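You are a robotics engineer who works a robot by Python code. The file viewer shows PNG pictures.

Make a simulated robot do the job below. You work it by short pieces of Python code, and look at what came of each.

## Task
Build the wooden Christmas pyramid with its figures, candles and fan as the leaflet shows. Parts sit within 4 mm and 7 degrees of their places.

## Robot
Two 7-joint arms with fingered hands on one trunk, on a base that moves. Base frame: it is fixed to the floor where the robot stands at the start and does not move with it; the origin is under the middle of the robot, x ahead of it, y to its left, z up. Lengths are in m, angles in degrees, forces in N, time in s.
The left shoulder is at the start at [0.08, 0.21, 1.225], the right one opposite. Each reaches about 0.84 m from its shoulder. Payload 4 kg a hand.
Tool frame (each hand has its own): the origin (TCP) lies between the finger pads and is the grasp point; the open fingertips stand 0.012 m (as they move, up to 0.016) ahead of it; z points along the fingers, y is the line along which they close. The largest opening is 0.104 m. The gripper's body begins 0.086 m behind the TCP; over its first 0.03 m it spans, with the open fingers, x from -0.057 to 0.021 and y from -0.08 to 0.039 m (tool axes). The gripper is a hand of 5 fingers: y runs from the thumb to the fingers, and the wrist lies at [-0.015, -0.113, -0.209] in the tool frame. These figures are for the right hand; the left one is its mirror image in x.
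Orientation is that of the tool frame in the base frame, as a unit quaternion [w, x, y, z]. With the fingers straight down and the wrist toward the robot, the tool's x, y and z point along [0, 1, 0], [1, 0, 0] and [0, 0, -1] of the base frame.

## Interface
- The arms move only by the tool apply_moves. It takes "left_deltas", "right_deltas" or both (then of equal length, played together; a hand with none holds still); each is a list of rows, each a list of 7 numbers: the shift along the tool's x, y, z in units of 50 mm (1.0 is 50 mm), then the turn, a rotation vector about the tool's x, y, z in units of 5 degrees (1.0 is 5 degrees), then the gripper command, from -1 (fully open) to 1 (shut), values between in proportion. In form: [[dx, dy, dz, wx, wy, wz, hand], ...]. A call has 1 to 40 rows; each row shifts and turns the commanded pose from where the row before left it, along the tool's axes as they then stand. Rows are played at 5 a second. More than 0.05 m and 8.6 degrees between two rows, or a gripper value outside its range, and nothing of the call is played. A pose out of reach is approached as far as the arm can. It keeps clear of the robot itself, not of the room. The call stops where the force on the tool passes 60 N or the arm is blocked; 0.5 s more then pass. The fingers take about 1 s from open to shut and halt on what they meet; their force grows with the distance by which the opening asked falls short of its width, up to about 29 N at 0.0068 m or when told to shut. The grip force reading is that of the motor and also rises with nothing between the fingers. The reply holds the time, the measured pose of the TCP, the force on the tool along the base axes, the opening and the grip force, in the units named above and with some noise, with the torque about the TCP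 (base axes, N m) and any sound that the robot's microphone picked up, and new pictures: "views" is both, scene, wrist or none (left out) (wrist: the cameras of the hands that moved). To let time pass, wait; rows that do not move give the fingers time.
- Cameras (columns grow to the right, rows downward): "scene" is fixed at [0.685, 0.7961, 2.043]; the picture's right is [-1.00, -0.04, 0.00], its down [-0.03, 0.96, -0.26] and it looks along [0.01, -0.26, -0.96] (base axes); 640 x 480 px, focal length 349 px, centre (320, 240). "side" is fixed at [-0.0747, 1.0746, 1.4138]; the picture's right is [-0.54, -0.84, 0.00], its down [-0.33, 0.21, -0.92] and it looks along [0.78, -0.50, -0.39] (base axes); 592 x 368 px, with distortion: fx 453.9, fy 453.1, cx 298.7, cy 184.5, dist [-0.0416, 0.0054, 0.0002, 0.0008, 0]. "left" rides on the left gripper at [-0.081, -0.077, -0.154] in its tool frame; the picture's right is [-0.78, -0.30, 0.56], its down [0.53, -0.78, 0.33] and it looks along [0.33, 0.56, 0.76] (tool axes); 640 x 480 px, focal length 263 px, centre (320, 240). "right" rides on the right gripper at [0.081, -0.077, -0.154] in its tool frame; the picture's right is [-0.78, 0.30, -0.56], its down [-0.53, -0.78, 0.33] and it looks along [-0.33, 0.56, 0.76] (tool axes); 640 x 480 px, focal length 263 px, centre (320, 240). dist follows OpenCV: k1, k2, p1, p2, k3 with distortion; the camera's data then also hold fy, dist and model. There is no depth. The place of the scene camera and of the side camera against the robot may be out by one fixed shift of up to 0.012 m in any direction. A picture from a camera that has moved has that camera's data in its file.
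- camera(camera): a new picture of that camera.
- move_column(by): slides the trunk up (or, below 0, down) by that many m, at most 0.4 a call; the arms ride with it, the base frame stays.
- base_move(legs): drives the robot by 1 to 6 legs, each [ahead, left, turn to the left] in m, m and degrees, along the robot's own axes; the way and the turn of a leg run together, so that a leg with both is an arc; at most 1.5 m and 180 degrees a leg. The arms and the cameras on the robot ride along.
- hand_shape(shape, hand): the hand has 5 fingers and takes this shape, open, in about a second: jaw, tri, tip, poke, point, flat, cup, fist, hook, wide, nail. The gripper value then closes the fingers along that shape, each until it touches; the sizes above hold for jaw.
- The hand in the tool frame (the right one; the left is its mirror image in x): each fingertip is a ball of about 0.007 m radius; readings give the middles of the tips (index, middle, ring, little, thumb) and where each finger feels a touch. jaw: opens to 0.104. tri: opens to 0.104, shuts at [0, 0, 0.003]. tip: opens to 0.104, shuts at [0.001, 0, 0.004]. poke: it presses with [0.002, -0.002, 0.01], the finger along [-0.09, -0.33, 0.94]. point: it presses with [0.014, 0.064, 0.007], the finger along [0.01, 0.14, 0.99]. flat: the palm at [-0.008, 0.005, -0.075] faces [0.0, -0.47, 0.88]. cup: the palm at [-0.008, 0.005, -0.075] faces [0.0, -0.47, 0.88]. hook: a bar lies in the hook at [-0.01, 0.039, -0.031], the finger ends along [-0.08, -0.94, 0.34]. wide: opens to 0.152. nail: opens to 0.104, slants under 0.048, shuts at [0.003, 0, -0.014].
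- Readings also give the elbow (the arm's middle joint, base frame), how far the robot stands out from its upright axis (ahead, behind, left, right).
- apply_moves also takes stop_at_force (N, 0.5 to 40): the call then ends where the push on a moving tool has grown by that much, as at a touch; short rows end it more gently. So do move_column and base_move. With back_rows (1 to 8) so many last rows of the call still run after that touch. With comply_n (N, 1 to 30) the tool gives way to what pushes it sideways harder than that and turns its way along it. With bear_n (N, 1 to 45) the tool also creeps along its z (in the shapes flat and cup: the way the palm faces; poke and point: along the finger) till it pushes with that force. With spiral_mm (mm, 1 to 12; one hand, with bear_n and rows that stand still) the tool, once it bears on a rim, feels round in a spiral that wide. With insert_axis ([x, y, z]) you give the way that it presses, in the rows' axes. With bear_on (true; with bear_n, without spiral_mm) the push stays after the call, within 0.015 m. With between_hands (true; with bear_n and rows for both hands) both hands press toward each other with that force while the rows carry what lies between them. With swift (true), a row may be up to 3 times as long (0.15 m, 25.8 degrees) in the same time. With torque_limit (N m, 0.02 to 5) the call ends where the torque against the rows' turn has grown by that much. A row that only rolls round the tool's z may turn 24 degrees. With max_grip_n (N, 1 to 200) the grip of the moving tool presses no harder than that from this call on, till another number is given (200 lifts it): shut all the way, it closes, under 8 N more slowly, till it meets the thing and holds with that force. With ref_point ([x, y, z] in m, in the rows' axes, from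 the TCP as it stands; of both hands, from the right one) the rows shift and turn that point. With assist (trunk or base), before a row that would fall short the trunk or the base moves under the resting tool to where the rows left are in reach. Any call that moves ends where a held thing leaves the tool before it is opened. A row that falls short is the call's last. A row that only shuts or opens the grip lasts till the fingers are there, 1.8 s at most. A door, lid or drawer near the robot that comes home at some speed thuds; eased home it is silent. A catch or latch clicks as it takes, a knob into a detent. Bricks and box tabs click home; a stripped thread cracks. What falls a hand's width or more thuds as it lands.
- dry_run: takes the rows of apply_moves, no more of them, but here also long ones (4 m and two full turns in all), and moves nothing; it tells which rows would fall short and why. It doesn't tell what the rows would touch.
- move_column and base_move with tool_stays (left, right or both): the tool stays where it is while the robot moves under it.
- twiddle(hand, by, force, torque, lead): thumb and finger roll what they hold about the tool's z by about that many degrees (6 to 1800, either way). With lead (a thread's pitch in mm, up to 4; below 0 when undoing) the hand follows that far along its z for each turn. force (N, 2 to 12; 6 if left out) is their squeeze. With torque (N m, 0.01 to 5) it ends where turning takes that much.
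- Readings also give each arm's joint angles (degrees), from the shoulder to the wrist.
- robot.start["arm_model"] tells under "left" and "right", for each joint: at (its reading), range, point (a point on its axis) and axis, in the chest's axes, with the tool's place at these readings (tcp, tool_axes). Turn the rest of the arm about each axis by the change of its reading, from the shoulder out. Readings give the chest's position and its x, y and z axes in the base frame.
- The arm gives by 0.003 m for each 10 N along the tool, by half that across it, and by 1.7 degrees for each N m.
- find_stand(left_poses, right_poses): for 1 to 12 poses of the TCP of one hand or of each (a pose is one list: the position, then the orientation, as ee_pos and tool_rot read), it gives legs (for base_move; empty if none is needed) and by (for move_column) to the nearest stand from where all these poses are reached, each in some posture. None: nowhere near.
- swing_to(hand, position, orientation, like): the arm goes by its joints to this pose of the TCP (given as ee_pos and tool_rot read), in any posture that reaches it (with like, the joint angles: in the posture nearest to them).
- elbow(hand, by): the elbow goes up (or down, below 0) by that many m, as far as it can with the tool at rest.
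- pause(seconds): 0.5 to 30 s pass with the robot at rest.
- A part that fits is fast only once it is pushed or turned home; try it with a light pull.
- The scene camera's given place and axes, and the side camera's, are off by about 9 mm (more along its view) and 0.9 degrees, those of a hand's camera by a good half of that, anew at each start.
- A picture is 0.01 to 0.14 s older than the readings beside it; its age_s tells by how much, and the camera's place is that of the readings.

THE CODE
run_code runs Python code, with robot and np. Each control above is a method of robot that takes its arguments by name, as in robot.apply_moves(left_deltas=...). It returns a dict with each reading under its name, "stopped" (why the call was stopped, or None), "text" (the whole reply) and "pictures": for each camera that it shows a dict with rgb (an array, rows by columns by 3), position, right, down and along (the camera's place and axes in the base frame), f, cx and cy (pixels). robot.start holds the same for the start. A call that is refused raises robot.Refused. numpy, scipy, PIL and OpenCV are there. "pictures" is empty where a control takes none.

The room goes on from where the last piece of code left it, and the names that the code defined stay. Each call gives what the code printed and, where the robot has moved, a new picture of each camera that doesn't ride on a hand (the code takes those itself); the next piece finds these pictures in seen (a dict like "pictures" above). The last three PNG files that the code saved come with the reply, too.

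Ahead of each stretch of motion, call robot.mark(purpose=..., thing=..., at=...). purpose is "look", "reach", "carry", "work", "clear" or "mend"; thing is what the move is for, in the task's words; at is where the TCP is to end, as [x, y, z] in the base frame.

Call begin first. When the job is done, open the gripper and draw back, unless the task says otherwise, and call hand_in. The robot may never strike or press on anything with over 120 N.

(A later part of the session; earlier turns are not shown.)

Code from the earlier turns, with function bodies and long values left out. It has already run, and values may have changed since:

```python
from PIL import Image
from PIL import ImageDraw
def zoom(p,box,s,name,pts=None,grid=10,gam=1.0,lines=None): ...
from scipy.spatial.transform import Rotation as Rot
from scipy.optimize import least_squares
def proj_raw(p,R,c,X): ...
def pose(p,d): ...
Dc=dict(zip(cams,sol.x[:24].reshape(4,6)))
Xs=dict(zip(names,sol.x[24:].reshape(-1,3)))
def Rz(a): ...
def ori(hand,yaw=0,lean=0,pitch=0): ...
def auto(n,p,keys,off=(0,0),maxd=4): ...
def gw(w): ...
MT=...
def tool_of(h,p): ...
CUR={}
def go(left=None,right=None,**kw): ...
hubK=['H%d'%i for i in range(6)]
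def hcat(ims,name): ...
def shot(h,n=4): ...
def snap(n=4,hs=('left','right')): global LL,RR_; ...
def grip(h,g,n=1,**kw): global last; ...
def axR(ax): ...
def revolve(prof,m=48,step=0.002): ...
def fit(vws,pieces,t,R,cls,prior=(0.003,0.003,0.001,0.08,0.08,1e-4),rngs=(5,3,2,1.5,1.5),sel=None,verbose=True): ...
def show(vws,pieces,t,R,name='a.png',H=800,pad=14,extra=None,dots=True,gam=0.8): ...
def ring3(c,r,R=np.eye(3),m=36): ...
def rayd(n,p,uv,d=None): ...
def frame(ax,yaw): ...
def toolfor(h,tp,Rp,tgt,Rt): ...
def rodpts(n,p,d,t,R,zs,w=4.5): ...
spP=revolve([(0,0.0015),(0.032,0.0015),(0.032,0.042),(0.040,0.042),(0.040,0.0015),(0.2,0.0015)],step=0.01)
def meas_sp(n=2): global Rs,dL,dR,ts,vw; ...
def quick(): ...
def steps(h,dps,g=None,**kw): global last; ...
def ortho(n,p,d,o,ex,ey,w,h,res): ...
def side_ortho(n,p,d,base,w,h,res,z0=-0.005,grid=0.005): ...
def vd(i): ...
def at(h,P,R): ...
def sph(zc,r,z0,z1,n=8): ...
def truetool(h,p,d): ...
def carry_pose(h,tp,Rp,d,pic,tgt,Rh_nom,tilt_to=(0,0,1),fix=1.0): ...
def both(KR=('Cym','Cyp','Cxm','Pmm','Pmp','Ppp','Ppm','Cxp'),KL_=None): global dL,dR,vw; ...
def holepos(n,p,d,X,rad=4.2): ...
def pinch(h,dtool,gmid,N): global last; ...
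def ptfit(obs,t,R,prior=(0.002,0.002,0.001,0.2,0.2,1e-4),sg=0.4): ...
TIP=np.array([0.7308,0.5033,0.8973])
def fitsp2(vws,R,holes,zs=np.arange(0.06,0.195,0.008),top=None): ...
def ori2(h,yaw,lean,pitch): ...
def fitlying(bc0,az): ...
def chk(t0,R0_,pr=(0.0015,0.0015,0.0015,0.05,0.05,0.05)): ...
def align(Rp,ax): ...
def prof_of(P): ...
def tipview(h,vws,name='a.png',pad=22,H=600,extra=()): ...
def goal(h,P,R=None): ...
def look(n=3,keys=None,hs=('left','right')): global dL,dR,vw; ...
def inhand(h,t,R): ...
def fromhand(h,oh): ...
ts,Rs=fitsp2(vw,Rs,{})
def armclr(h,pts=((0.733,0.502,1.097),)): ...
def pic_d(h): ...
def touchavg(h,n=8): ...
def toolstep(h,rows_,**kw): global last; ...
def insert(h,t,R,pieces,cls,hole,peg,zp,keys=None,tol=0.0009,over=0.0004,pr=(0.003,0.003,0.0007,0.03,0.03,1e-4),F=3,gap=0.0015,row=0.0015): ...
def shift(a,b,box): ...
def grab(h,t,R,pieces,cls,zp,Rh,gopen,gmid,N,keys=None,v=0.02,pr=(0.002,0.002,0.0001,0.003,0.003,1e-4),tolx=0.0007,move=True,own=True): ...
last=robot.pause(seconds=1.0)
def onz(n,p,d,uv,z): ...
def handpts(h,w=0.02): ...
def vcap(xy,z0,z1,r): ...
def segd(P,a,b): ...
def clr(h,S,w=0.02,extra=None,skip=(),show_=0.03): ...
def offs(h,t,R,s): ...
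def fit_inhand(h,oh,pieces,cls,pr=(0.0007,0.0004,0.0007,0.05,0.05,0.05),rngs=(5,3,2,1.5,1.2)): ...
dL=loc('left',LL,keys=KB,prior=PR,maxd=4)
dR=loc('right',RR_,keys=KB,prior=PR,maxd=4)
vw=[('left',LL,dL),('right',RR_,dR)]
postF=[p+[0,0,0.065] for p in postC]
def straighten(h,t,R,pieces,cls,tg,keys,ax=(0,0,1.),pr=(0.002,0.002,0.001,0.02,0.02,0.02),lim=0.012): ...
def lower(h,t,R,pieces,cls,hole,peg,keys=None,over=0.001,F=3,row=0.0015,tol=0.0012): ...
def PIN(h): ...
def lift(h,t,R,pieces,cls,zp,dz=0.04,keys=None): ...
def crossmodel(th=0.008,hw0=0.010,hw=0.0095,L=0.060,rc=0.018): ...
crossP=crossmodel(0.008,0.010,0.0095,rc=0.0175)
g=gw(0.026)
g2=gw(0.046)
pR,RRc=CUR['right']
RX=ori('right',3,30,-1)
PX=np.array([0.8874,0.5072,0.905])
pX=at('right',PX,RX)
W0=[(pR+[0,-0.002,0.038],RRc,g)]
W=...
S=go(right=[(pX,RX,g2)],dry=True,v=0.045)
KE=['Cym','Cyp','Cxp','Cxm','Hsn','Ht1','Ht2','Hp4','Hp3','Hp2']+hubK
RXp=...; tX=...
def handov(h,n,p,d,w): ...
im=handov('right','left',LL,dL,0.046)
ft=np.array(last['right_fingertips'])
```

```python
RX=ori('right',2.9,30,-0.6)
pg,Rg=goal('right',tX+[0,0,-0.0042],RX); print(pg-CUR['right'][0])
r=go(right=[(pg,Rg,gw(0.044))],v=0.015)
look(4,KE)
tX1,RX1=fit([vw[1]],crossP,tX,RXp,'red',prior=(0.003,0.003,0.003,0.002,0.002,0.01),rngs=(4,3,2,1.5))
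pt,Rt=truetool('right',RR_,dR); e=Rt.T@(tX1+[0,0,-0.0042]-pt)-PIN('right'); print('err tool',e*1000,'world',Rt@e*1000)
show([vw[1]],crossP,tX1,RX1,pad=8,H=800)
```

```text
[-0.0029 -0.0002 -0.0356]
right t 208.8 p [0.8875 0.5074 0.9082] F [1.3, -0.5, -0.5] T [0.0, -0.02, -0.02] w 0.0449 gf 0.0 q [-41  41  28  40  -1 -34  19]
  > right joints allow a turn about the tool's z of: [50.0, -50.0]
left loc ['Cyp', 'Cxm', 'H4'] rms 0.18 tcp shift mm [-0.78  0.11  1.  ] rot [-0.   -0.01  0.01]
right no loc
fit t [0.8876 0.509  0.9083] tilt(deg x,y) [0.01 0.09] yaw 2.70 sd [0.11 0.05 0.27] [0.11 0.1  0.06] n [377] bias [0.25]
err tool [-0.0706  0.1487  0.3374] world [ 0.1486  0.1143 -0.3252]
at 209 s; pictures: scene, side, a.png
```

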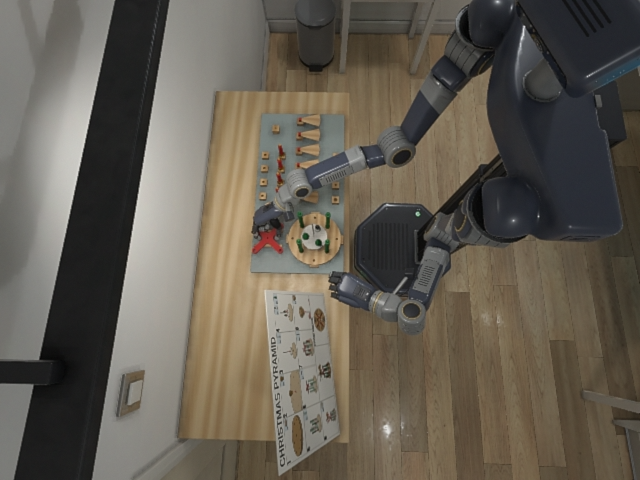

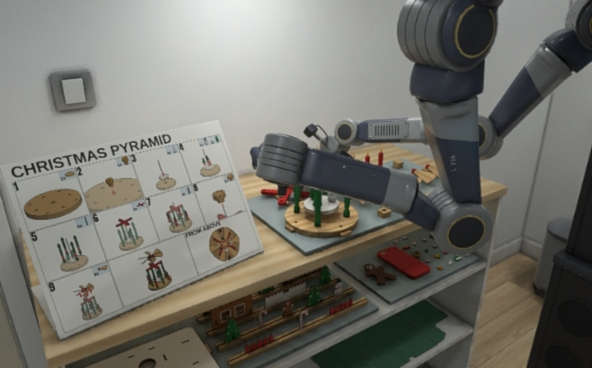

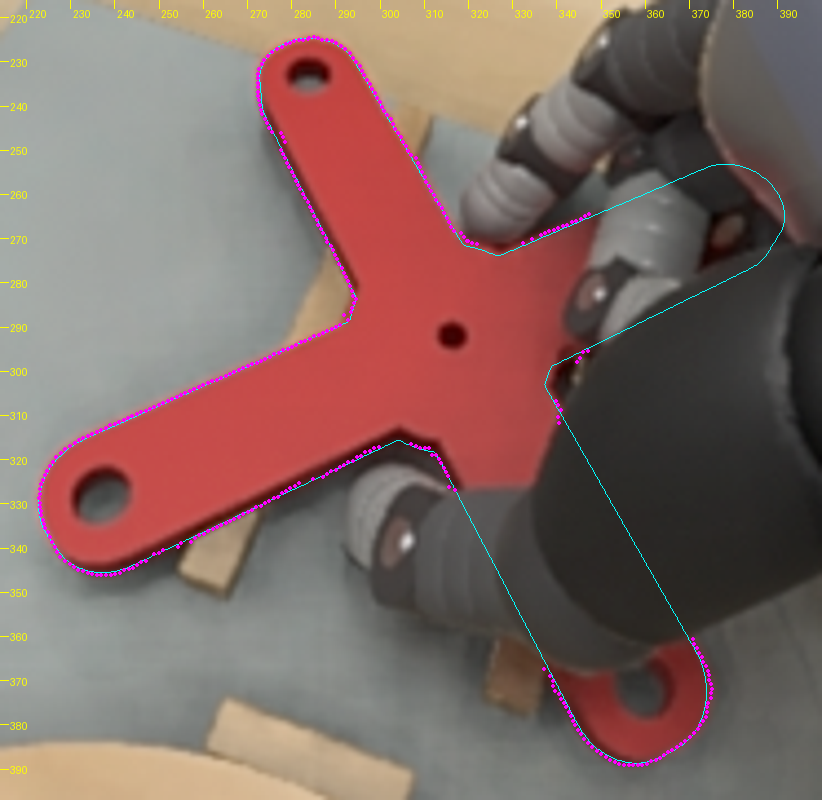

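```python
r=grip('right',1.0,2,max_grip_n=10)
oh=inhand('right',tX1,RX1)
robot.mark(purpose='carry',thing='red cross',at=[0.7303,0.5029,1.045])
r=steps('right',[[0,0,0.002],[0,0,0.005],[0,0,0.008],[0,0,0.005]])
look(4,KE)
tX2,RX2=fit([vw[1]],crossP,*fromhand('right',oh),'red',prior=(0.002,0.002,0.002,0.08,0.08,0.08),rngs=(5,3,2,1.5))
oh2=inhand('right',tX2,RX2); print(oh[0],oh2[0]); print(np.array(last['right_fingertips']))
tX2b,RX2b=fit(vw,crossP,tX2,RX2,'red',prior=(0.002,0.002,0.002,0.08,0.08,0.08),rngs=(3,2,1.5))
show(vw,crossP,tX2b,RX2b,pad=8,H=800)
```

```text
right t 210.5 p [0.8876 0.5073 0.9085] F [-1.0, -0.5, -0.2] T [-0.04, -0.05, -0.01] w 0.0292 gf 10.2 q [-41  41  28  40  -1 -34  19]
  > left_mean force: [0.03, -0.11, -0.02]
  > right_mean force: [-0.17, -0.04, 0.09]
  > right_touch: [[0.0013, 0.02, 0.0031], -, -, -, [-0.0004, -0.0173, 0.002]]
  > right joints allow a turn about the tool's z of: [50.0, -50.0]
  tips [[0.0008, 0.0235, 0.0046], [0.0, -0.0208, 0.0026]]
right t 211.8 p [0.8859 0.5061 0.9289] F [-1.0, -0.1, 0.4] T [0.01, 0.0, 0.03] w 0.0296 gf 10.2 q [-42  41  28  45  -2 -38  21]
  > right_touch: [[-0.0005, 0.0192, 0.0033], -, -, -, [-0.0001, -0.0173, 0.0017]]
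  > right joints allow a turn about the tool's z of: [60.0, -60.0]
left loc ['Cyp', 'Cxm', 'H4'] rms 0.13 tcp shift mm [-0.71  0.04  0.89] rot [ 0.   -0.    0.02]
right loc ['Cxp', 'Hp3'] rms 0.13 tcp shift mm [ 1.06 -0.65 -1.78] rot [-0.13 -0.03  0.27]
fit t [0.8888 0.5067 0.9263] tilt(deg x,y) [ 1.39 -2.14] yaw 3.87 sd [0.1  0.08 0.27] [0.44 0.22 0.09] n [389] bias [0.27]
[0.0014 0.0002 0.0007] [0.0006 0.0019 0.0013]
[[ 0.0003  0.0219  0.0042]
 [-0.0086 -0.001  -0.0593]
 [-0.0244 -0.0049 -0.0647]
 [-0.037  -0.0067 -0.0711]
 [ 0.     -0.0208  0.0026]]
fit t [0.8874 0.5064 0.9295] tilt(deg x,y) [ 1.51 -1.85] yaw 3.78 sd [0.11 0.07 0.2 ] [0.31 0.18 0.08] n [115, 371] bias [-0.02 -0.06]
at 212 s; pictures: scene, side, a.png
```

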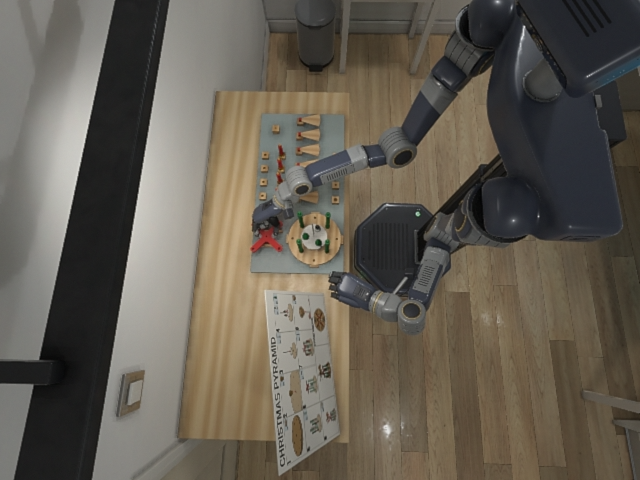

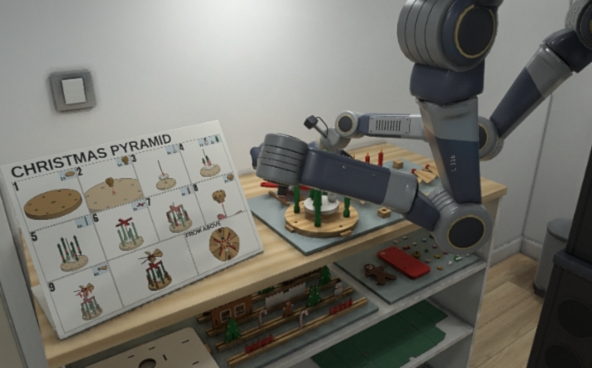

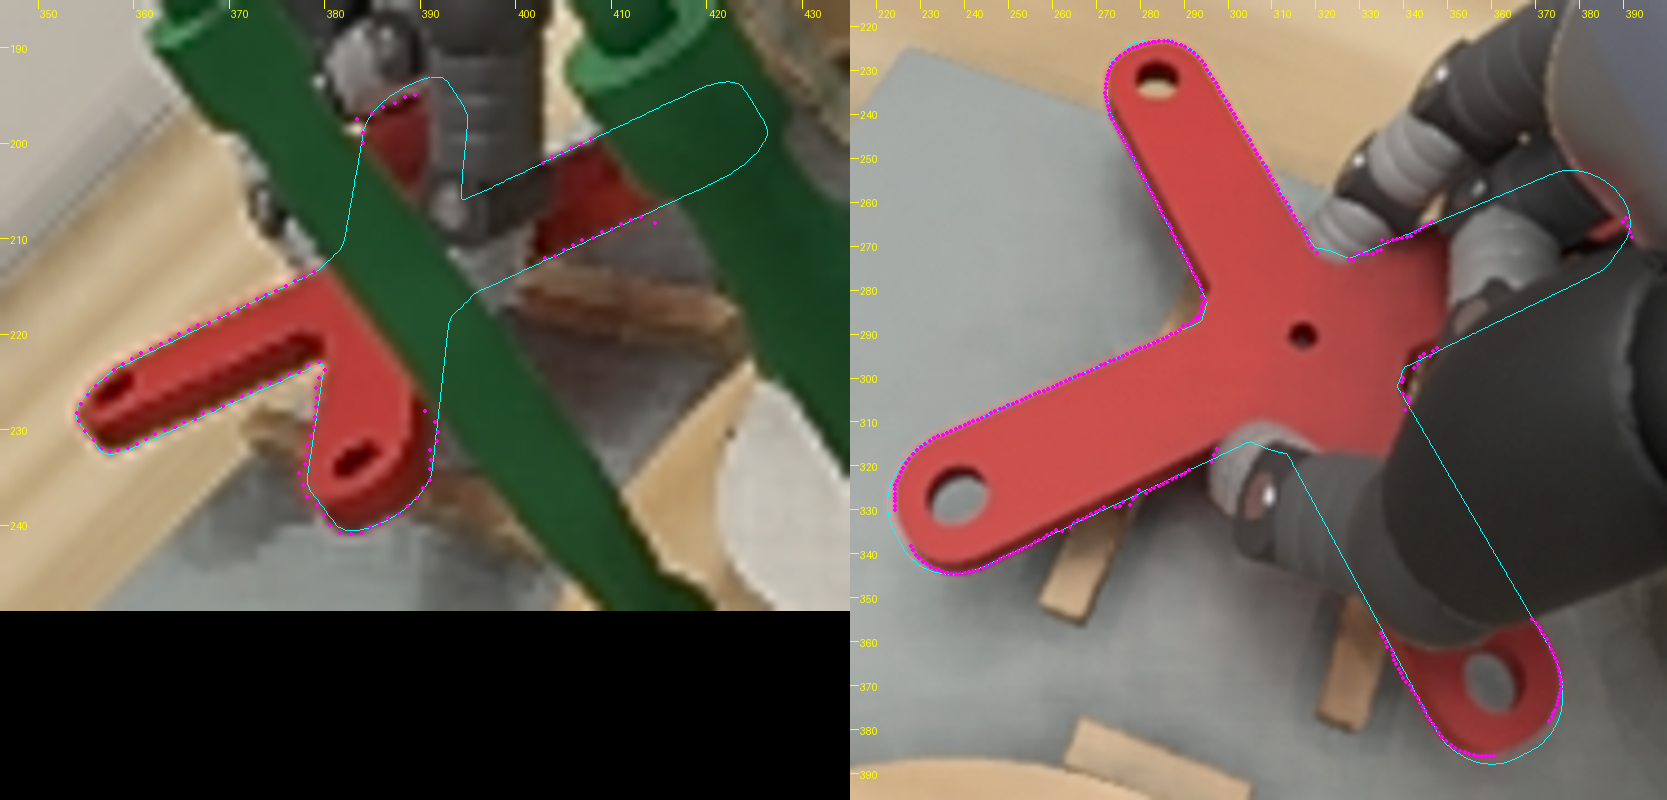

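```python
PK4=['Ppp','Pmp','Pmm','Ppm']; PC=np.mean([Xs[k] for k in PK4],0)
yawP=np.mean([((np.degrees(np.arctan2(*(Xs[k]-PC)[[1,0]]))-45+45)%90)-45 for k in PK4]); print(PC,yawP,[np.linalg.norm(Xs[k]-PC).round(4) for k in PK4])
ohX=oh2
def pose_for(h,oh,t,R):
    Rh=R@oh[1].T; return np.array(t)-Rh@oh[0],Rh
pH,RH=pose_for('right',ohX,(0.7325,0.502,1.097+0.010+0.008),Rz(yawP)); print(pH,Rot.from_matrix(RX.T@RH).as_rotvec(degrees=True))
Q=np.vstack(crossP)[::12]; ex=(ohX[0]+Q@ohX[1].T,np.full(len(Q),0.001))
W=[((0.885,0.505,1.03),RH,1.0),((0.865,0.504,1.125),RH,1.0),((0.78,0.502,1.127),RH,1.0),(pH,RH,1.0)]
S=go(right=W,dry=True,v=0.025,blend=0.025); clr('right',S['right'],w=0.03,extra=ex)
r=go(right=W,v=0.025,blend=0.025); assert not r['stopped']
look(5,KE)
tX3,RX3=fit(vw,crossP,*fromhand('right',ohX),'red',prior=(0.002,0.002,0.002,0.05,0.05,0.05),rngs=(4,3,2,1.5))
ts,Rs=fitsp2(vw,Rs,{})
show(vw,crossP,tX3,RX3,pad=20,H=800,extra=[np.array([ts+Rs@[0,0,z] for z in (0.05,0.2)])])
hcat([Image.fromarray(LL['rgb']),Image.fromarray(RR_['rgb'])],'b.png')
```

```text
[0.7304 0.5029 0.9075] 1.0770230916412533 [np.float64(0.06), np.float64(0.0601), np.float64(0.0602), np.float64(0.0602)]
[0.7306 0.5009 1.1158] [-2.5166 -2.3225  1.2697]
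15 rows; every row is in reach
right fingertips at the last pose, as now bent (base frame): [[0.754, 0.503, 1.114], [0.729, 0.465, 1.164], [0.726, 0.448, 1.162], [0.725, 0.435, 1.162], [0.711, 0.502, 1.113]]
zmin 0.9272; rod 0.010 (row 13 at [-0.003, -0.013, 0.008]); Ppm 0.027 (row 0 at [-0.015, -0.08, -0.17])
right t 215.3 p [0.7327 0.5016 1.1166] F [-0.2, -0.9, 0.1] T [0.01, 0.0, 0.01] w 0.0296 gf 10.0 q [-64  31  25 100 -17 -81  40]
  > right_touch: [[-0.0002, 0.0189, 0.0031], -, -, -, [0.0001, -0.0168, 0.003]]
  > right joints allow a turn about the tool's z of: [160.0, -230.0]
Traceback (most recent call last):
  File "code144", line 11, in <module>
    look(5,KE)
    ~~~~^^^^^^
  File "code94", line 7, in look
    if 'left' in hs: dL=loc('left',LL,keys=keys,prior=PR,maxd=4)
                        ~~~^^^^^^^^^^^^^^^^^^^^^^^^^^^^^^^^^^^^^
  File "code27", line 3, in loc
    o=auto(h,p,[k for k in (keys or baseK) if k not in ex],maxd=maxd)
  File "code9", line 21, in auto
    o={}; R,c=PC(n,p)
              ~~^^^^^
TypeError: 'numpy.ndarray' object is not callable
at 215 s; pictures: scene, side
```

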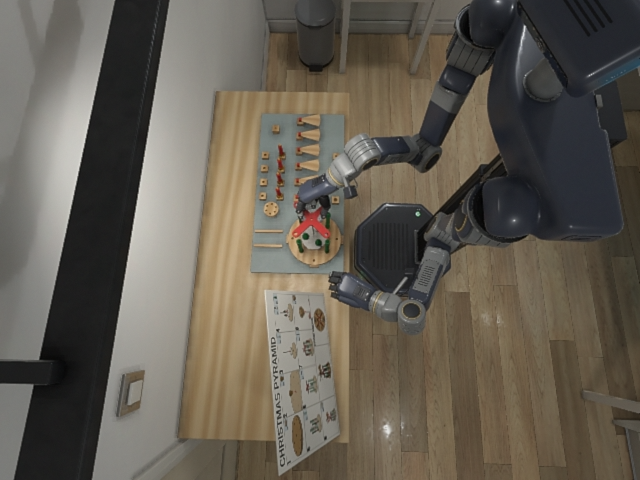

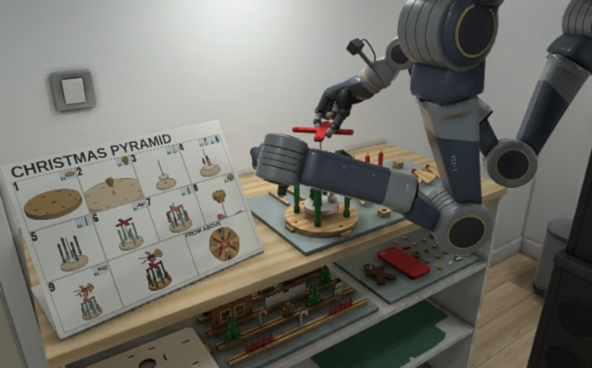

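```python
PCEN=PC.copy()
def PC(n,p): return pose(p,Dc[n])
look(5,KE)
tX3,RX3=fit(vw,crossP,*fromhand('right',ohX),'red',prior=(0.002,0.002,0.002,0.05,0.05,0.05),rngs=(4,3,2,1.5))
ts,Rs=fitsp2(vw,Rs,{})
show(vw,crossP,tX3,RX3,pad=20,H=800,extra=[np.array([ts+Rs@[0,0,z] for z in (0.05,0.2)])])
hcat([Image.fromarray(LL['rgb']),Image.fromarray(RR_['rgb'])],'b.png')
```

```text
left loc ['Cyp', 'Cxm', 'H4'] rms 0.09 tcp shift mm [-0.69 -0.02  0.86] rot [-0.   -0.01  0.01]
right loc ['Cyp', 'Ht2'] rms 0.06 tcp shift mm [0.18 0.07 3.81] rot [-0.   -0.   -0.01]
fit t [0.7354 0.503  1.1181] tilt(deg x,y) [0.01 0.34] yaw 0.63 sd [0.06 0.05 0.05] [0.09 0.09 0.06] n [242, 399] bias [-0.07  0.39]
spindle tip [0.7309 0.5084 0.8973] top [0.734  0.4981 1.097 ] tilt [ 0.87 -2.96] yaw 6.5 n [(0, 4), (0, 5)] res 12.8 3.42
at 215 s; pictures: a.png, b.png
```

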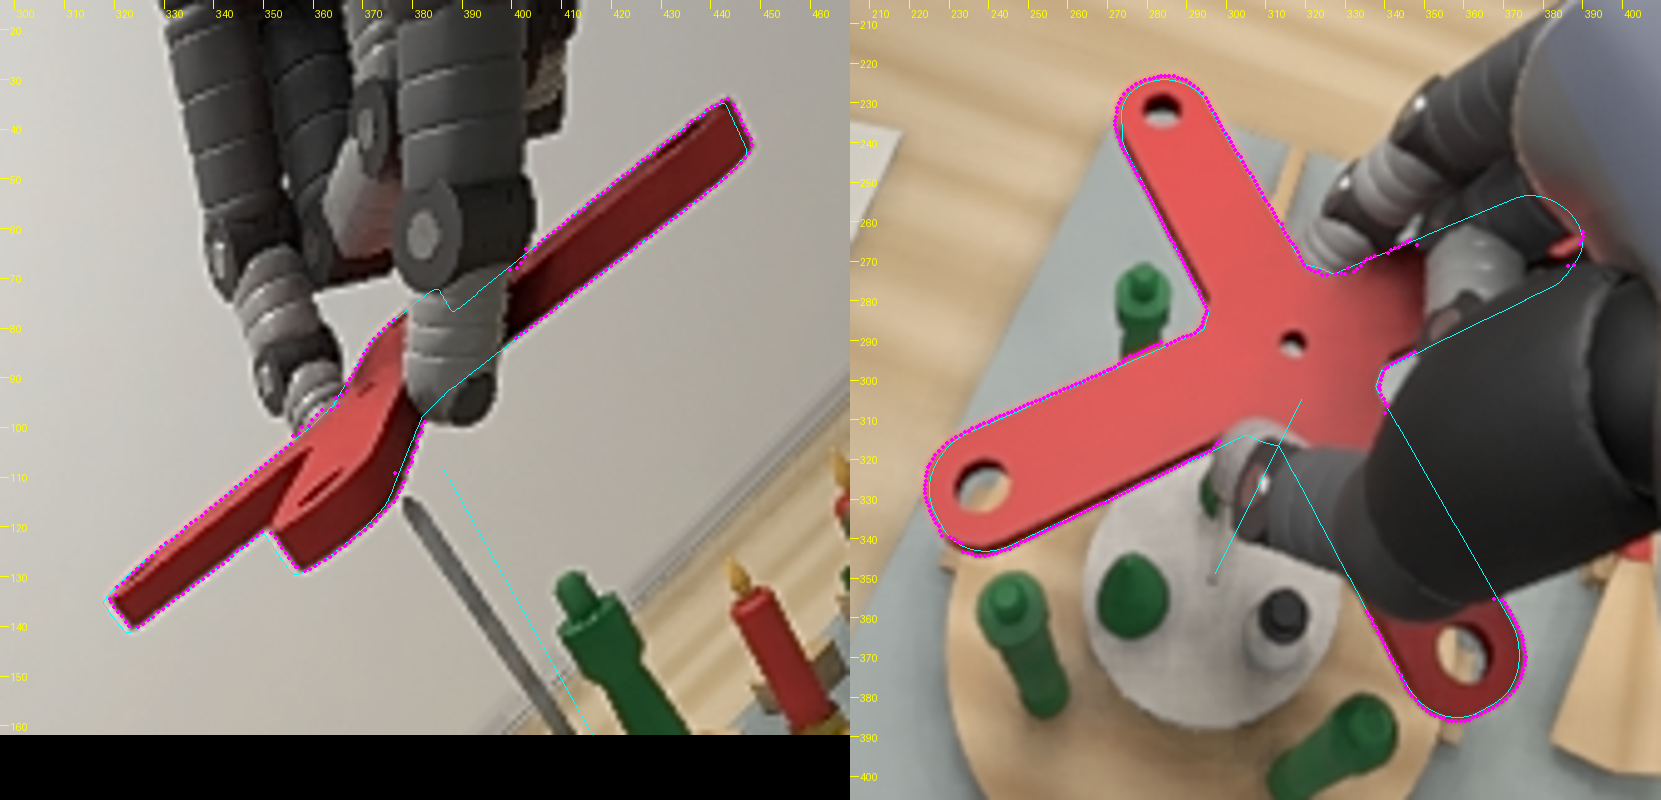

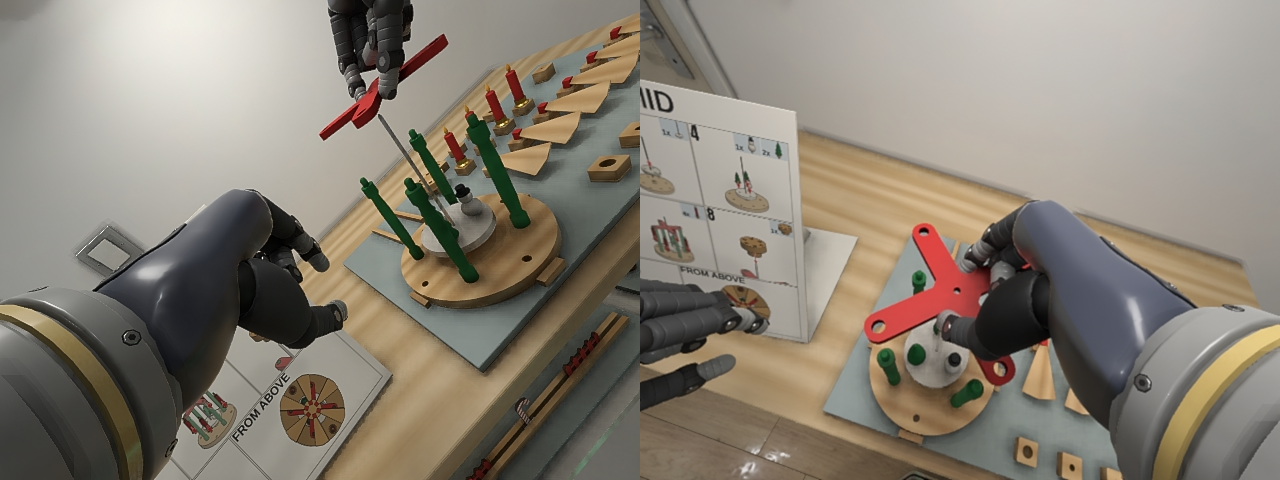

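```python
STAT={}   # name -> (pieces, t, cls, z of landmark, selector)
for k in PK4: STAT[k]=(postF,Xs[k].copy(),'green',0.007)
def loc2(h,p,keys,stat,d0=None,verbose=True,prior=(0.0016,0.0009)):
    o=auto(h,p,keys,maxd=4); L=[(k,Xs[k],np.array(o[k]),0.15) for k in o]
    def solve(L):
        X=np.array([l[1] for l in L]); UV=np.array([l[2] for l in L]); sg=np.array([l[3] for l in L])[:,None]
        def f(d):
            dp=d[:3]+np.cross(d[3:],-MT[h][1].T@MT[h][0])
            return np.r_[((proj_raw(p,*pose(p,Dc[h]+d),X)-UV)/sg).ravel(),dp/prior[0],d[3:]/prior[1]]
        d=least_squares(f,np.zeros(6),x_scale=0.001,loss='soft_l1').x
        return d,np.linalg.norm(proj_raw(p,*pose(p,Dc[h]+d),X)-UV,axis=1)/sg[:,0]
    d=np.zeros(6) if d0 is None else d0
    for k in stat:
        P,t,cls,zl=STAT[k]; uv=proj_raw(p,*pose(p,Dc[h]+d),t)
        if not(8<uv[0]<632 and 8<uv[1]<472): continue
        t2,R2=fit([(h,p,d)],P,t,np.eye(3),cls,prior=(0.003,0.003,0.0005,0.006,0.006,1e-4),rngs=(3,2,1.5),verbose=False)
        Q=fit.D[0][2]
        if (Q[:,2]<0.022).sum()>=14: L.append((k,t+[0,0,zl],proj_raw(p,*pose(p,Dc[h]+d),t2+R2[:,2]*zl),0.2))
    while len(L)>=2:
        d,e=solve(L)
        if e.max()<3.2: break
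        L.pop(e.argmax())
    if len(L)<2: print(h,'no loc'); return None
    R,c=pose(p,Dc[h]+d); R0_,c0=pose(p,Dc[h]); t,Rt=tool_of(h,p); G_=R@R0_.T; t2=c+G_@(t-c0)
    if verbose: print(h,'loc',[l[0] for l in L],'rms %.1f sd'%np.sqrt((e**2).mean()),'tcp shift mm',((t2-t)*1000).round(2),'rot',np.degrees(Rot.from_matrix(G_).as_rotvec()).round(2))
    return d
dL=loc2('left',LL,['Cym','Cyp','Cxm','Ht2','Hsn'],PK4,dL); dR=loc2('right',RR_,['Cxm','Ht2','Hsn','Ht1'],PK4); vw=[('left',LL,dL),('right',RR_,dR)]
tX3,RX3=fit(vw,crossP,tX3,RX3,'red',prior=(0.002,0.002,0.002,0.05,0.05,0.05),rngs=(3,2,1.5))
print(inhand('right',tX3,RX3)[0],ohX[0])
c,v=rayd('left',LL,(379,114.5),dL); print([ (c+v*(z-c[2])/v[2]).round(4) for z in (1.0965,1.0973,1.098)])
print(prof_of(spP)[:30])
hcat([zoom(RR_,(250,305,340,395),9,None,grid=10,gam=1.3),zoom(LL,(365,100,400,135),22,None,grid=5,gam=1.0)],'a.png')
```

```text
left loc ['Cyp', 'Cxm', 'Ppp', 'Pmp', 'Pmm'] rms 1.3 sd tcp shift mm [-0.52 -0.23  0.6 ] rot [-0.   -0.01 -0.02]
right loc ['Cxm', 'Ht2', 'Pmp', 'Pmm'] rms 0.8 sd tcp shift mm [ 0.08 -1.25  0.93] rot [-0.01 -0.    0.03]
fit t [0.7344 0.5018 1.1179] tilt(deg x,y) [-0.18  0.51] yaw 0.84 sd [0.05 0.04 0.04] [0.08 0.08 0.05] n [251, 400] bias [-0.15  0.12]
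[0.0014 0.0016 0.0004] [0.0006 0.0019 0.0013]
[array([0.7375, 0.5057, 1.0965]), array([0.7338, 0.5079, 1.0973]), array([0.7305, 0.5098, 1.098 ])]
[(0.0, 1.5), (8.0, 1.5), (16.0, 1.5), (24.0, 1.5), (32.0, 1.5), (32.0, 9.6), (32.0, 17.7), (32.0, 25.8), (32.0, 33.9), (32.0, 42.0), (40.0, 42.0), (40.0, 33.9), (40.0, 25.8), (40.0, 17.7), (40.0, 9.6), (40.0, 1.5), (50.0, 1.5), (60.0, 1.5), (70.0, 1.5), (80.0, 1.5), (90.0, 1.5), (100.0, 1.5), (110.0, 1.5), (120.0, 1.5), (130.0, 1.5), (140.0, 1.5), (150.0, 1.5), (160.0, 1.5), (170.0, 1.5), (180.0, 1.5)]
at 215 s; pictures: a.png
```

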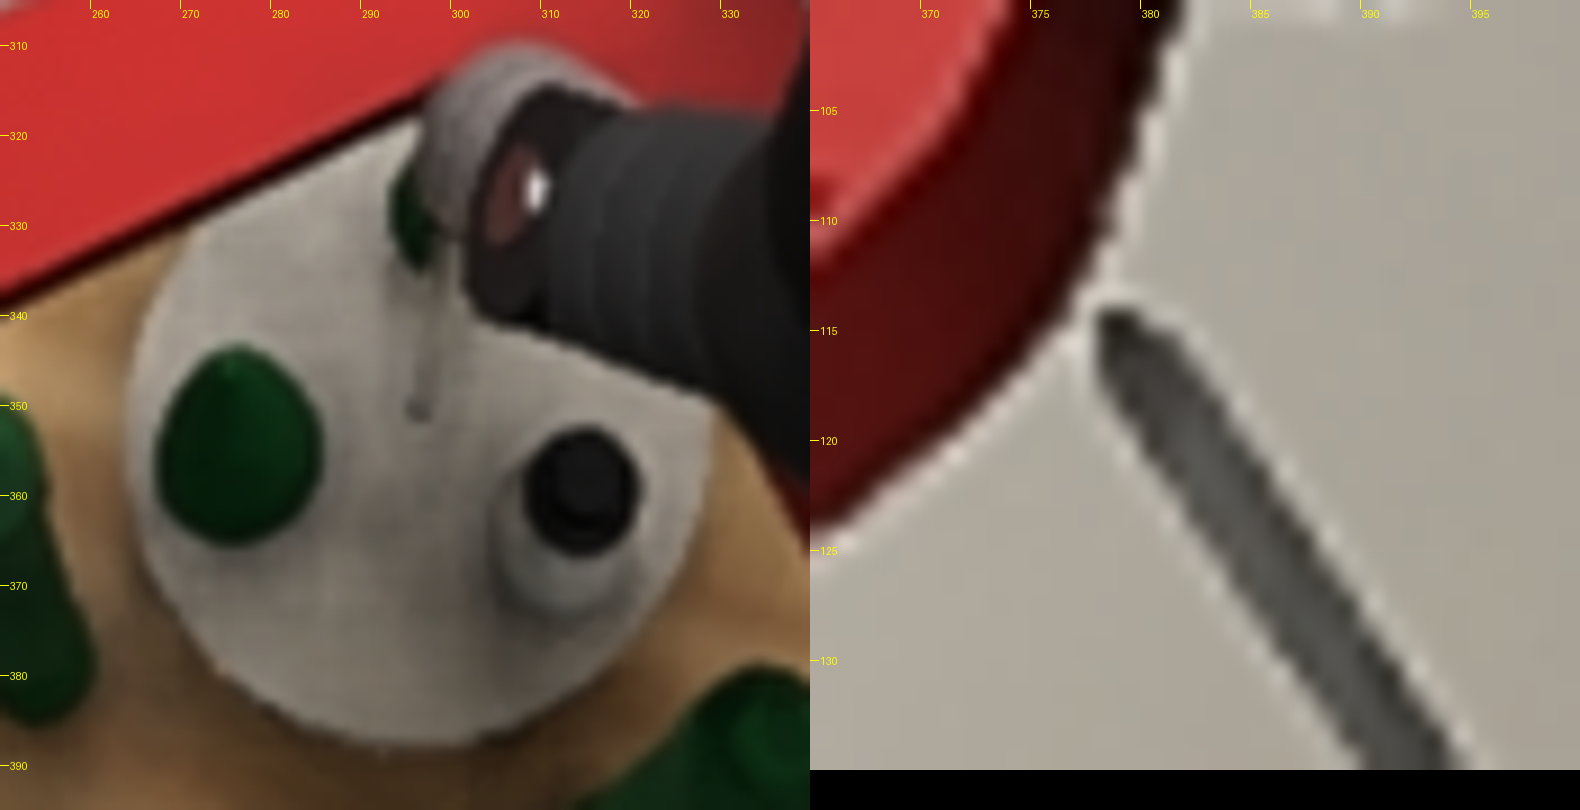

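```python
R0s=align(Rz(6.7),(np.array([0.7338,0.5079,1.0973])-TIP)/0.2)
discP=revolve([(0.032,0.042),(0.040,0.042)],m=96)
notwood=lambda C_:(C_[...,0]-C_[...,2])<0.24*C_[...,0]
def selsp(n,Q,pts): return (Q[:,2]>0.028)
res=[]
for pr in (0.0001,0.0003):
    t,R=fit(vw,spP,TIP,R0s,notwood if False else 'any',prior=(pr,pr,0.0002,0.05,0.05,1e-4),rngs=(2.5,2,1.5,1.2),sel=selsp); print('top',t+R@[0,0,0.2])
show(vw,spP,t,R,pad=10,H=900)
ts,Rs=t,R
```

```text
fit t [0.7308 0.5031 0.897 ] tilt(deg x,y) [0.05 1.88] yaw 6.68 sd [0.09 0.07 0.12] [0.06 0.11 0.01] n [347, 180] bias [ 0.35 -0.15]
top [0.731  0.5097 1.0969]
fit t [0.731  0.5028 0.8969] tilt(deg x,y) [-0.14  2.06] yaw 6.68 sd [0.15 0.1  0.12] [0.07 0.12 0.01] n [346, 178] bias [ 0.33 -0.11]
top [0.7305 0.51   1.0968]
at 215 s; pictures: a.png
```

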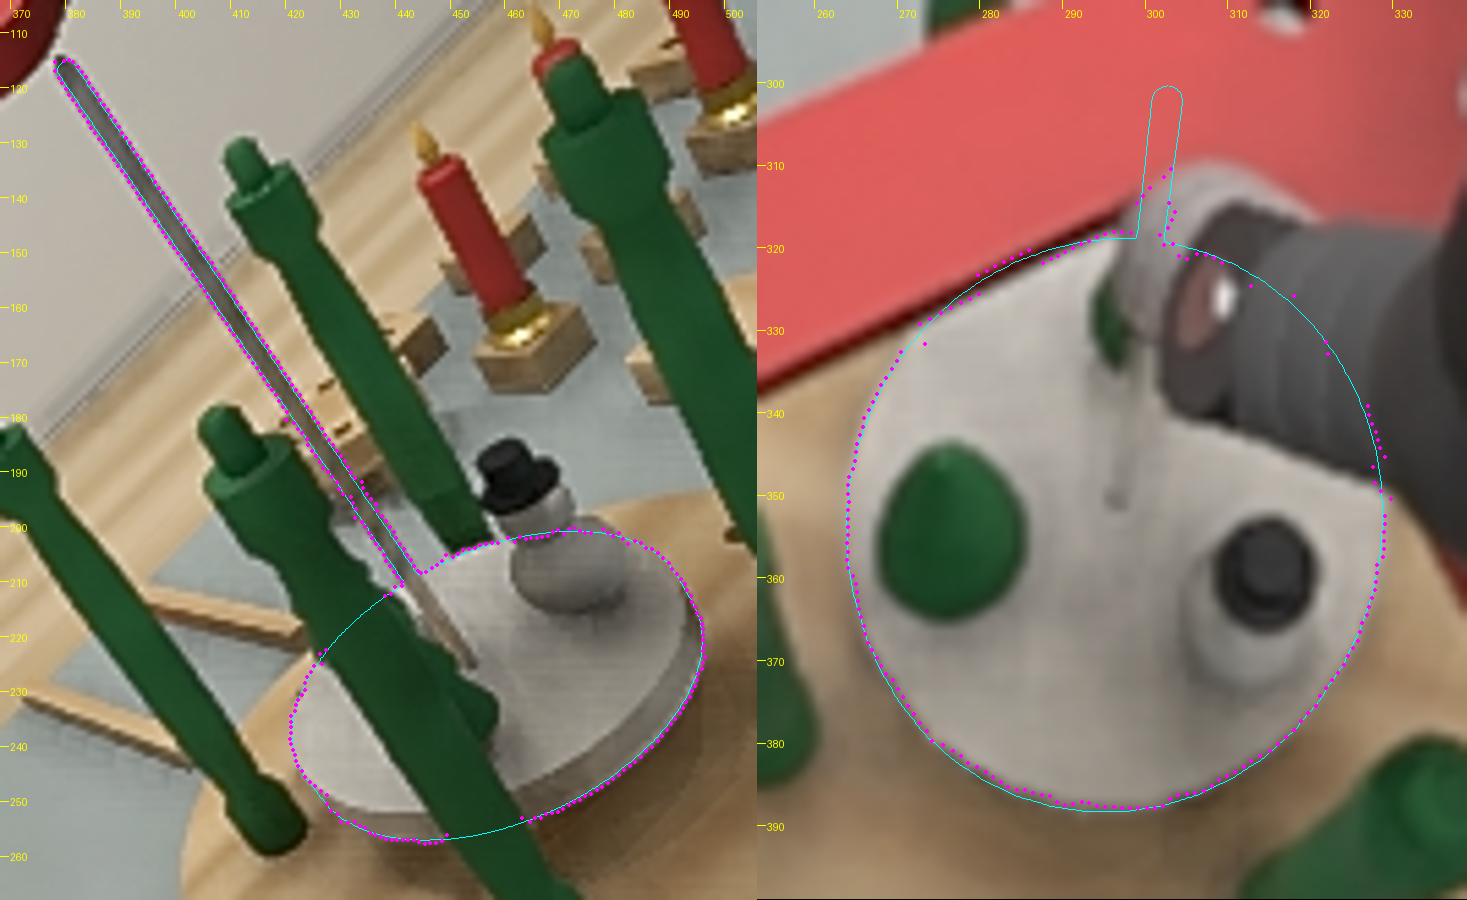

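```python
def selsp(n,Q,pts):
    if n=='left': return (Q[:,2]>0.028)&~((Q[:,2]<0.045)&(pts[:,0]<452)&(pts[:,0]>426))
    return (Q[:,2]>0.028)&(Q[:,2]<0.041)&((pts[:,1]>353)|((pts[:,0]<270)&(pts[:,1]>336)))
for vv in (vw,vw[:1]):
  for pr in (0.0001,0.0003):
    t,R=fit(vv,spP,TIP,Rs,'any',prior=(pr,pr,0.0003,0.05,0.05,1e-4),rngs=(2,1.5,1.2),sel=selsp); print('top',t+R@[0,0,0.2])
ps=pose(RR_,Dc['right']+dR); L=[]
for top in [(0.731,0.5097),(0.7338,0.5079),(0.7375,0.5057)]:
    u=(np.r_[top,1.0973]-TIP)/0.2; L.append([tuple(q) for q in proj_raw(RR_,*ps,np.array([TIP+u*z for z in (0.040,0.12)]))])
im=RR_['rgb'].astype(float); a=np.clip((im-125)*4,0,255).astype(np.uint8); p2=dict(RR_,rgb=a)
hcat([zoom(p2,(285,322,310,356),26,None,grid=5,gam=1.0),zoom(p2,(285,322,310,356),26,None,grid=5,gam=1.0,lines=L)],'a.png')
```

```text
fit t [0.7308 0.5031 0.8967] tilt(deg x,y) [0.23 1.77] yaw 6.68 sd [0.09 0.07 0.17] [0.11 0.18 0.01] n [310, 113] bias [ 0.37 -0.14]
top [0.7316 0.5093 1.0966]
fit t [0.731  0.5028 0.8967] tilt(deg x,y) [-0.04  1.99] yaw 6.68 sd [0.19 0.12 0.17] [0.12 0.21 0.01] n [307, 113] bias [ 0.34 -0.11]
top [0.7308 0.5098 1.0966]
fit t [0.7307 0.5032 0.897 ] tilt(deg x,y) [-0.19  2.  ] yaw 6.68 sd [0.09 0.08 0.18] [0.11 0.19 0.01] n [312] bias [0.32]
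top [0.7301 0.5102 1.0969]
fit t [0.7306 0.503  0.897 ] tilt(deg x,y) [-0.1   2.04] yaw 6.68 sd [0.22 0.17 0.2 ] [0.12 0.22 0.01] n [312] bias [0.32]
top [0.7302 0.5101 1.0969]
at 215 s; pictures: a.png
```

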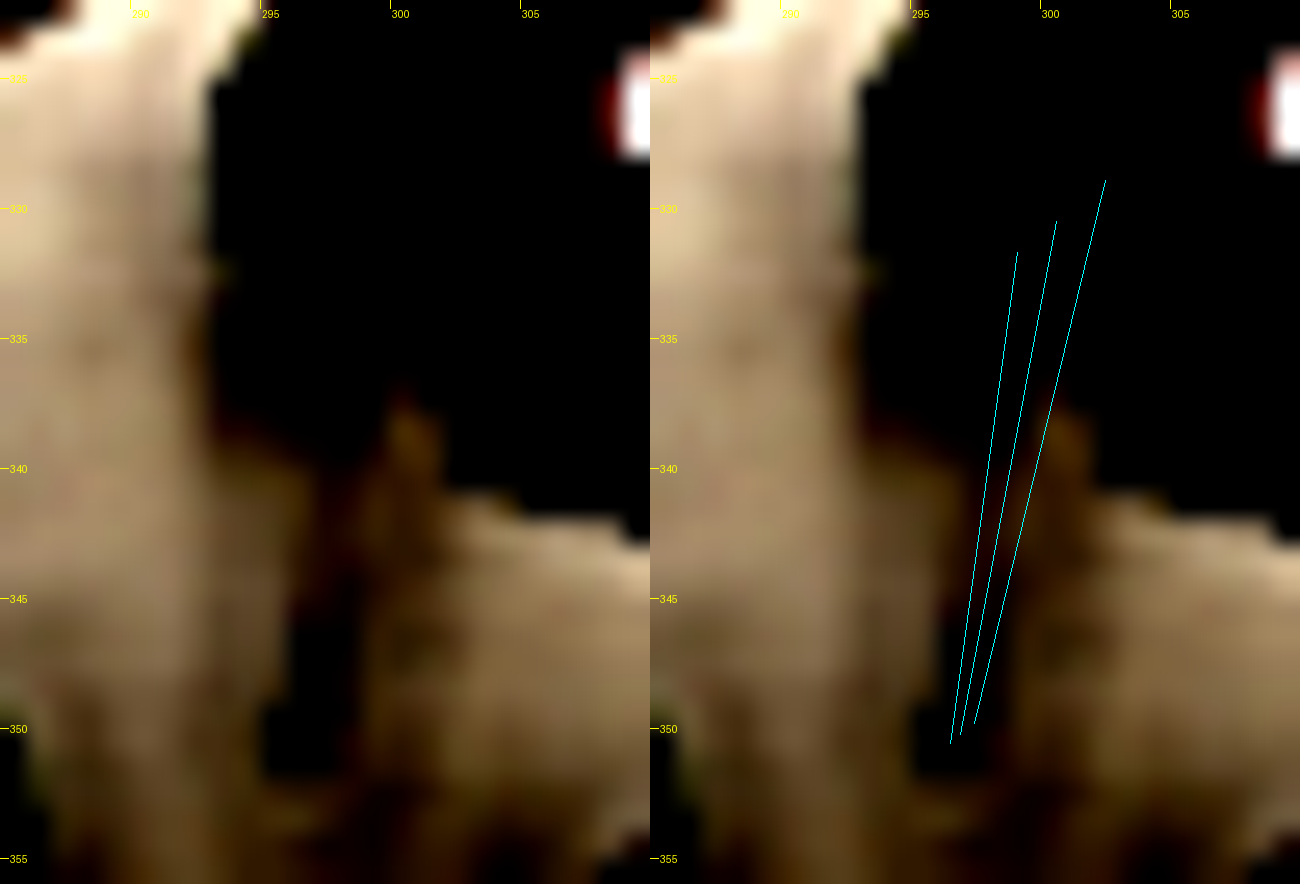

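```python
RODT=np.array([0.7311,0.5096,1.0978])
def look2(n=4,KL_=('Cym','Cyp','Cxm','Ht2','Hsn'),KR_=('Cxm','Ht2','Hsn','Ht1'),SL=None,SR=None):
    global dL,dR,vw
    snap(n); dL=loc2('left',LL,list(KL_),SL or PK4,dL); dR=loc2('right',RR_,list(KR_),SR or PK4); vw=[('left',LL,dL),('right',RR_,dR)]
ohX=inhand('right',tX3,RX3)
p1,R1=toolfor('right',tX3,RX3,RODT+[0,0,0.008+0.002],Rz(yawP)); print(p1-CUR['right'][0])
r=go(right=[(p1,R1,1.0)],v=0.005,w=2,ease=False)
look2()
tX4,RX4=fit(vw,crossP,*fromhand('right',ohX),'red',prior=(0.002,0.002,0.002,0.05,0.05,0.05),rngs=(3,2,1.5))
print('hole bottom - rod tip',(tX4-RX4[:,2]*0.008-RODT)*1000)
show(vw,crossP,tX4,RX4,pad=20,H=800,extra=[np.array([TIP+(RODT-TIP)*s for s in (0.3,1)]),ring3(tX4-RX4[:,2]*0.008,0.0025,RX4)],dots=False)
```

```text
[-0.0033  0.0078 -0.0101]
right t 216.3 p [0.7295 0.5082 1.1062] F [0.0, -0.7, -0.2] T [-0.03, 0.0, 0.0] w 0.0295 gf 10.1 q [-65  30  25  99 -17 -79  42]
  > right_touch: [[-0.0003, 0.0191, 0.0029], -, -, -, [0.0007, -0.0167, 0.0023]]
  > right joints allow a turn about the tool's z of: [160.0, -220.0]
left loc ['Cyp', 'Cxm', 'Ppp', 'Pmp', 'Pmm'] rms 1.4 sd tcp shift mm [-0.59 -0.13  0.79] rot [-0.01 -0.01 -0.01]
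right loc ['Cxm', 'Ht2', 'Pmp', 'Pmm'] rms 1.1 sd tcp shift mm [-0.39  0.14 -0.12] rot [ 0.    0.   -0.01]
fit t [0.7304 0.5096 1.1071] tilt(deg x,y) [-0.05 -0.02] yaw 1.10 sd [0.06 0.05 0.05] [0.08 0.08 0.05] n [260, 399] bias [-0.13  0.02]
hole bottom - rod tip [-0.7255  0.0198  1.3193]
at 216 s; pictures: scene, side, a.png
```

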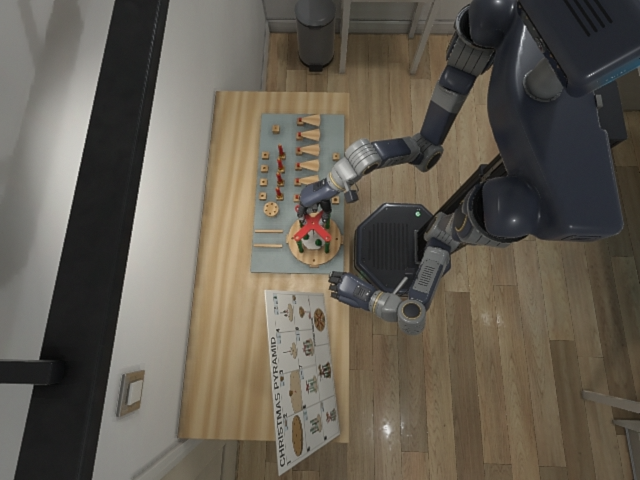

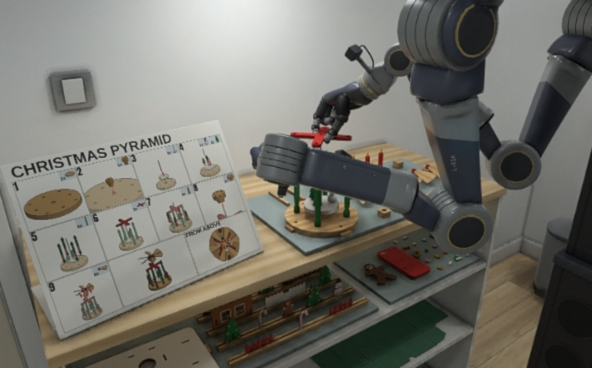

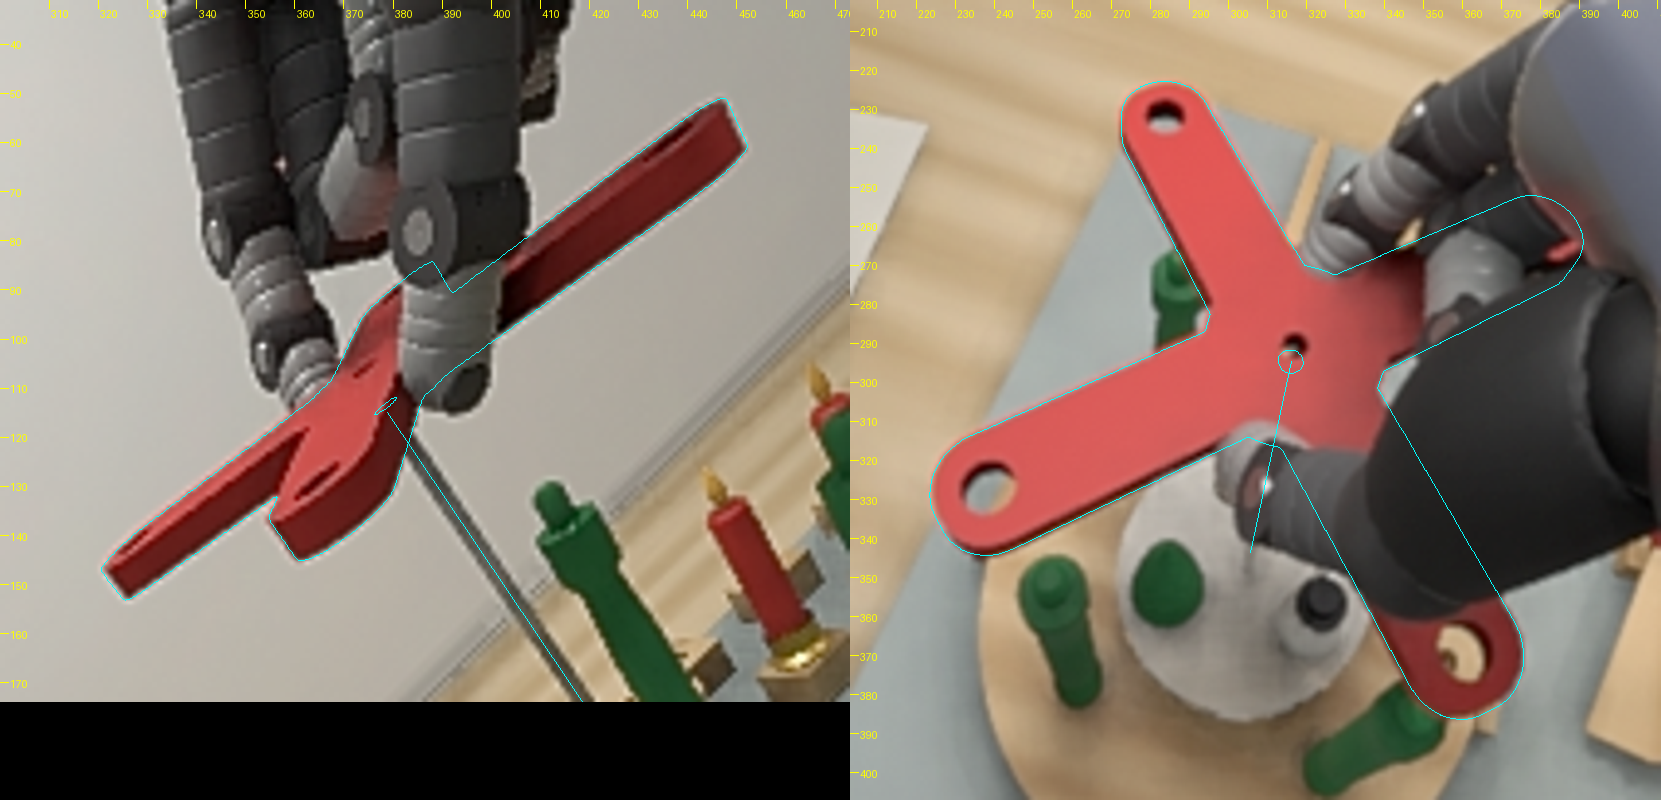

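```python
ohX=inhand('right',tX4,RX4)
r=steps('right',[[0.0005,-0.0001,-0.0005]]+[[0,0,-0.001]]*4+[[0,-0.0002,-0.0025]]*4,stop_at_force=2.5); print(r['stopped'])
look2()
tX5,RX5=fit(vw,crossP,*fromhand('right',ohX),'red',prior=(0.002,0.002,0.002,0.05,0.05,0.05),rngs=(3,2,1.5))
show(vw,crossP,tX5,RX5,pad=20,H=800,dots=False)
```

```text
right t 218.4 p [0.7297 0.5081 1.092 ] F [0.4, -0.2, 0.7] T [-0.01, 0.03, 0.03] w 0.0295 gf 9.8 q [-65  28  26  98 -16 -76  43]
  > right_touch: [[0.0009, 0.0194, 0.0042], -, -, -, [-0.0007, -0.0171, 0.0021]]
  > right joints allow a turn about the tool's z of: [160.0, -220.0]
None
left loc ['Cyp', 'Cxm', 'Ppp', 'Pmp', 'Pmm'] rms 1.4 sd tcp shift mm [-0.65  0.07  0.38] rot [-0.   -0.01 -0.02]
right loc ['Cxm', 'Pmp', 'Pmm'] rms 1.0 sd tcp shift mm [ 0.11 -0.95  0.54] rot [-0.   -0.    0.01]
fit t [0.7313 0.5086 1.0925] tilt(deg x,y) [-1.35  0.59] yaw 2.29 sd [0.05 0.04 0.05] [0.09 0.09 0.05] n [271, 399] bias [-0.09  0.18]
at 218 s; pictures: scene, side, a.png
```

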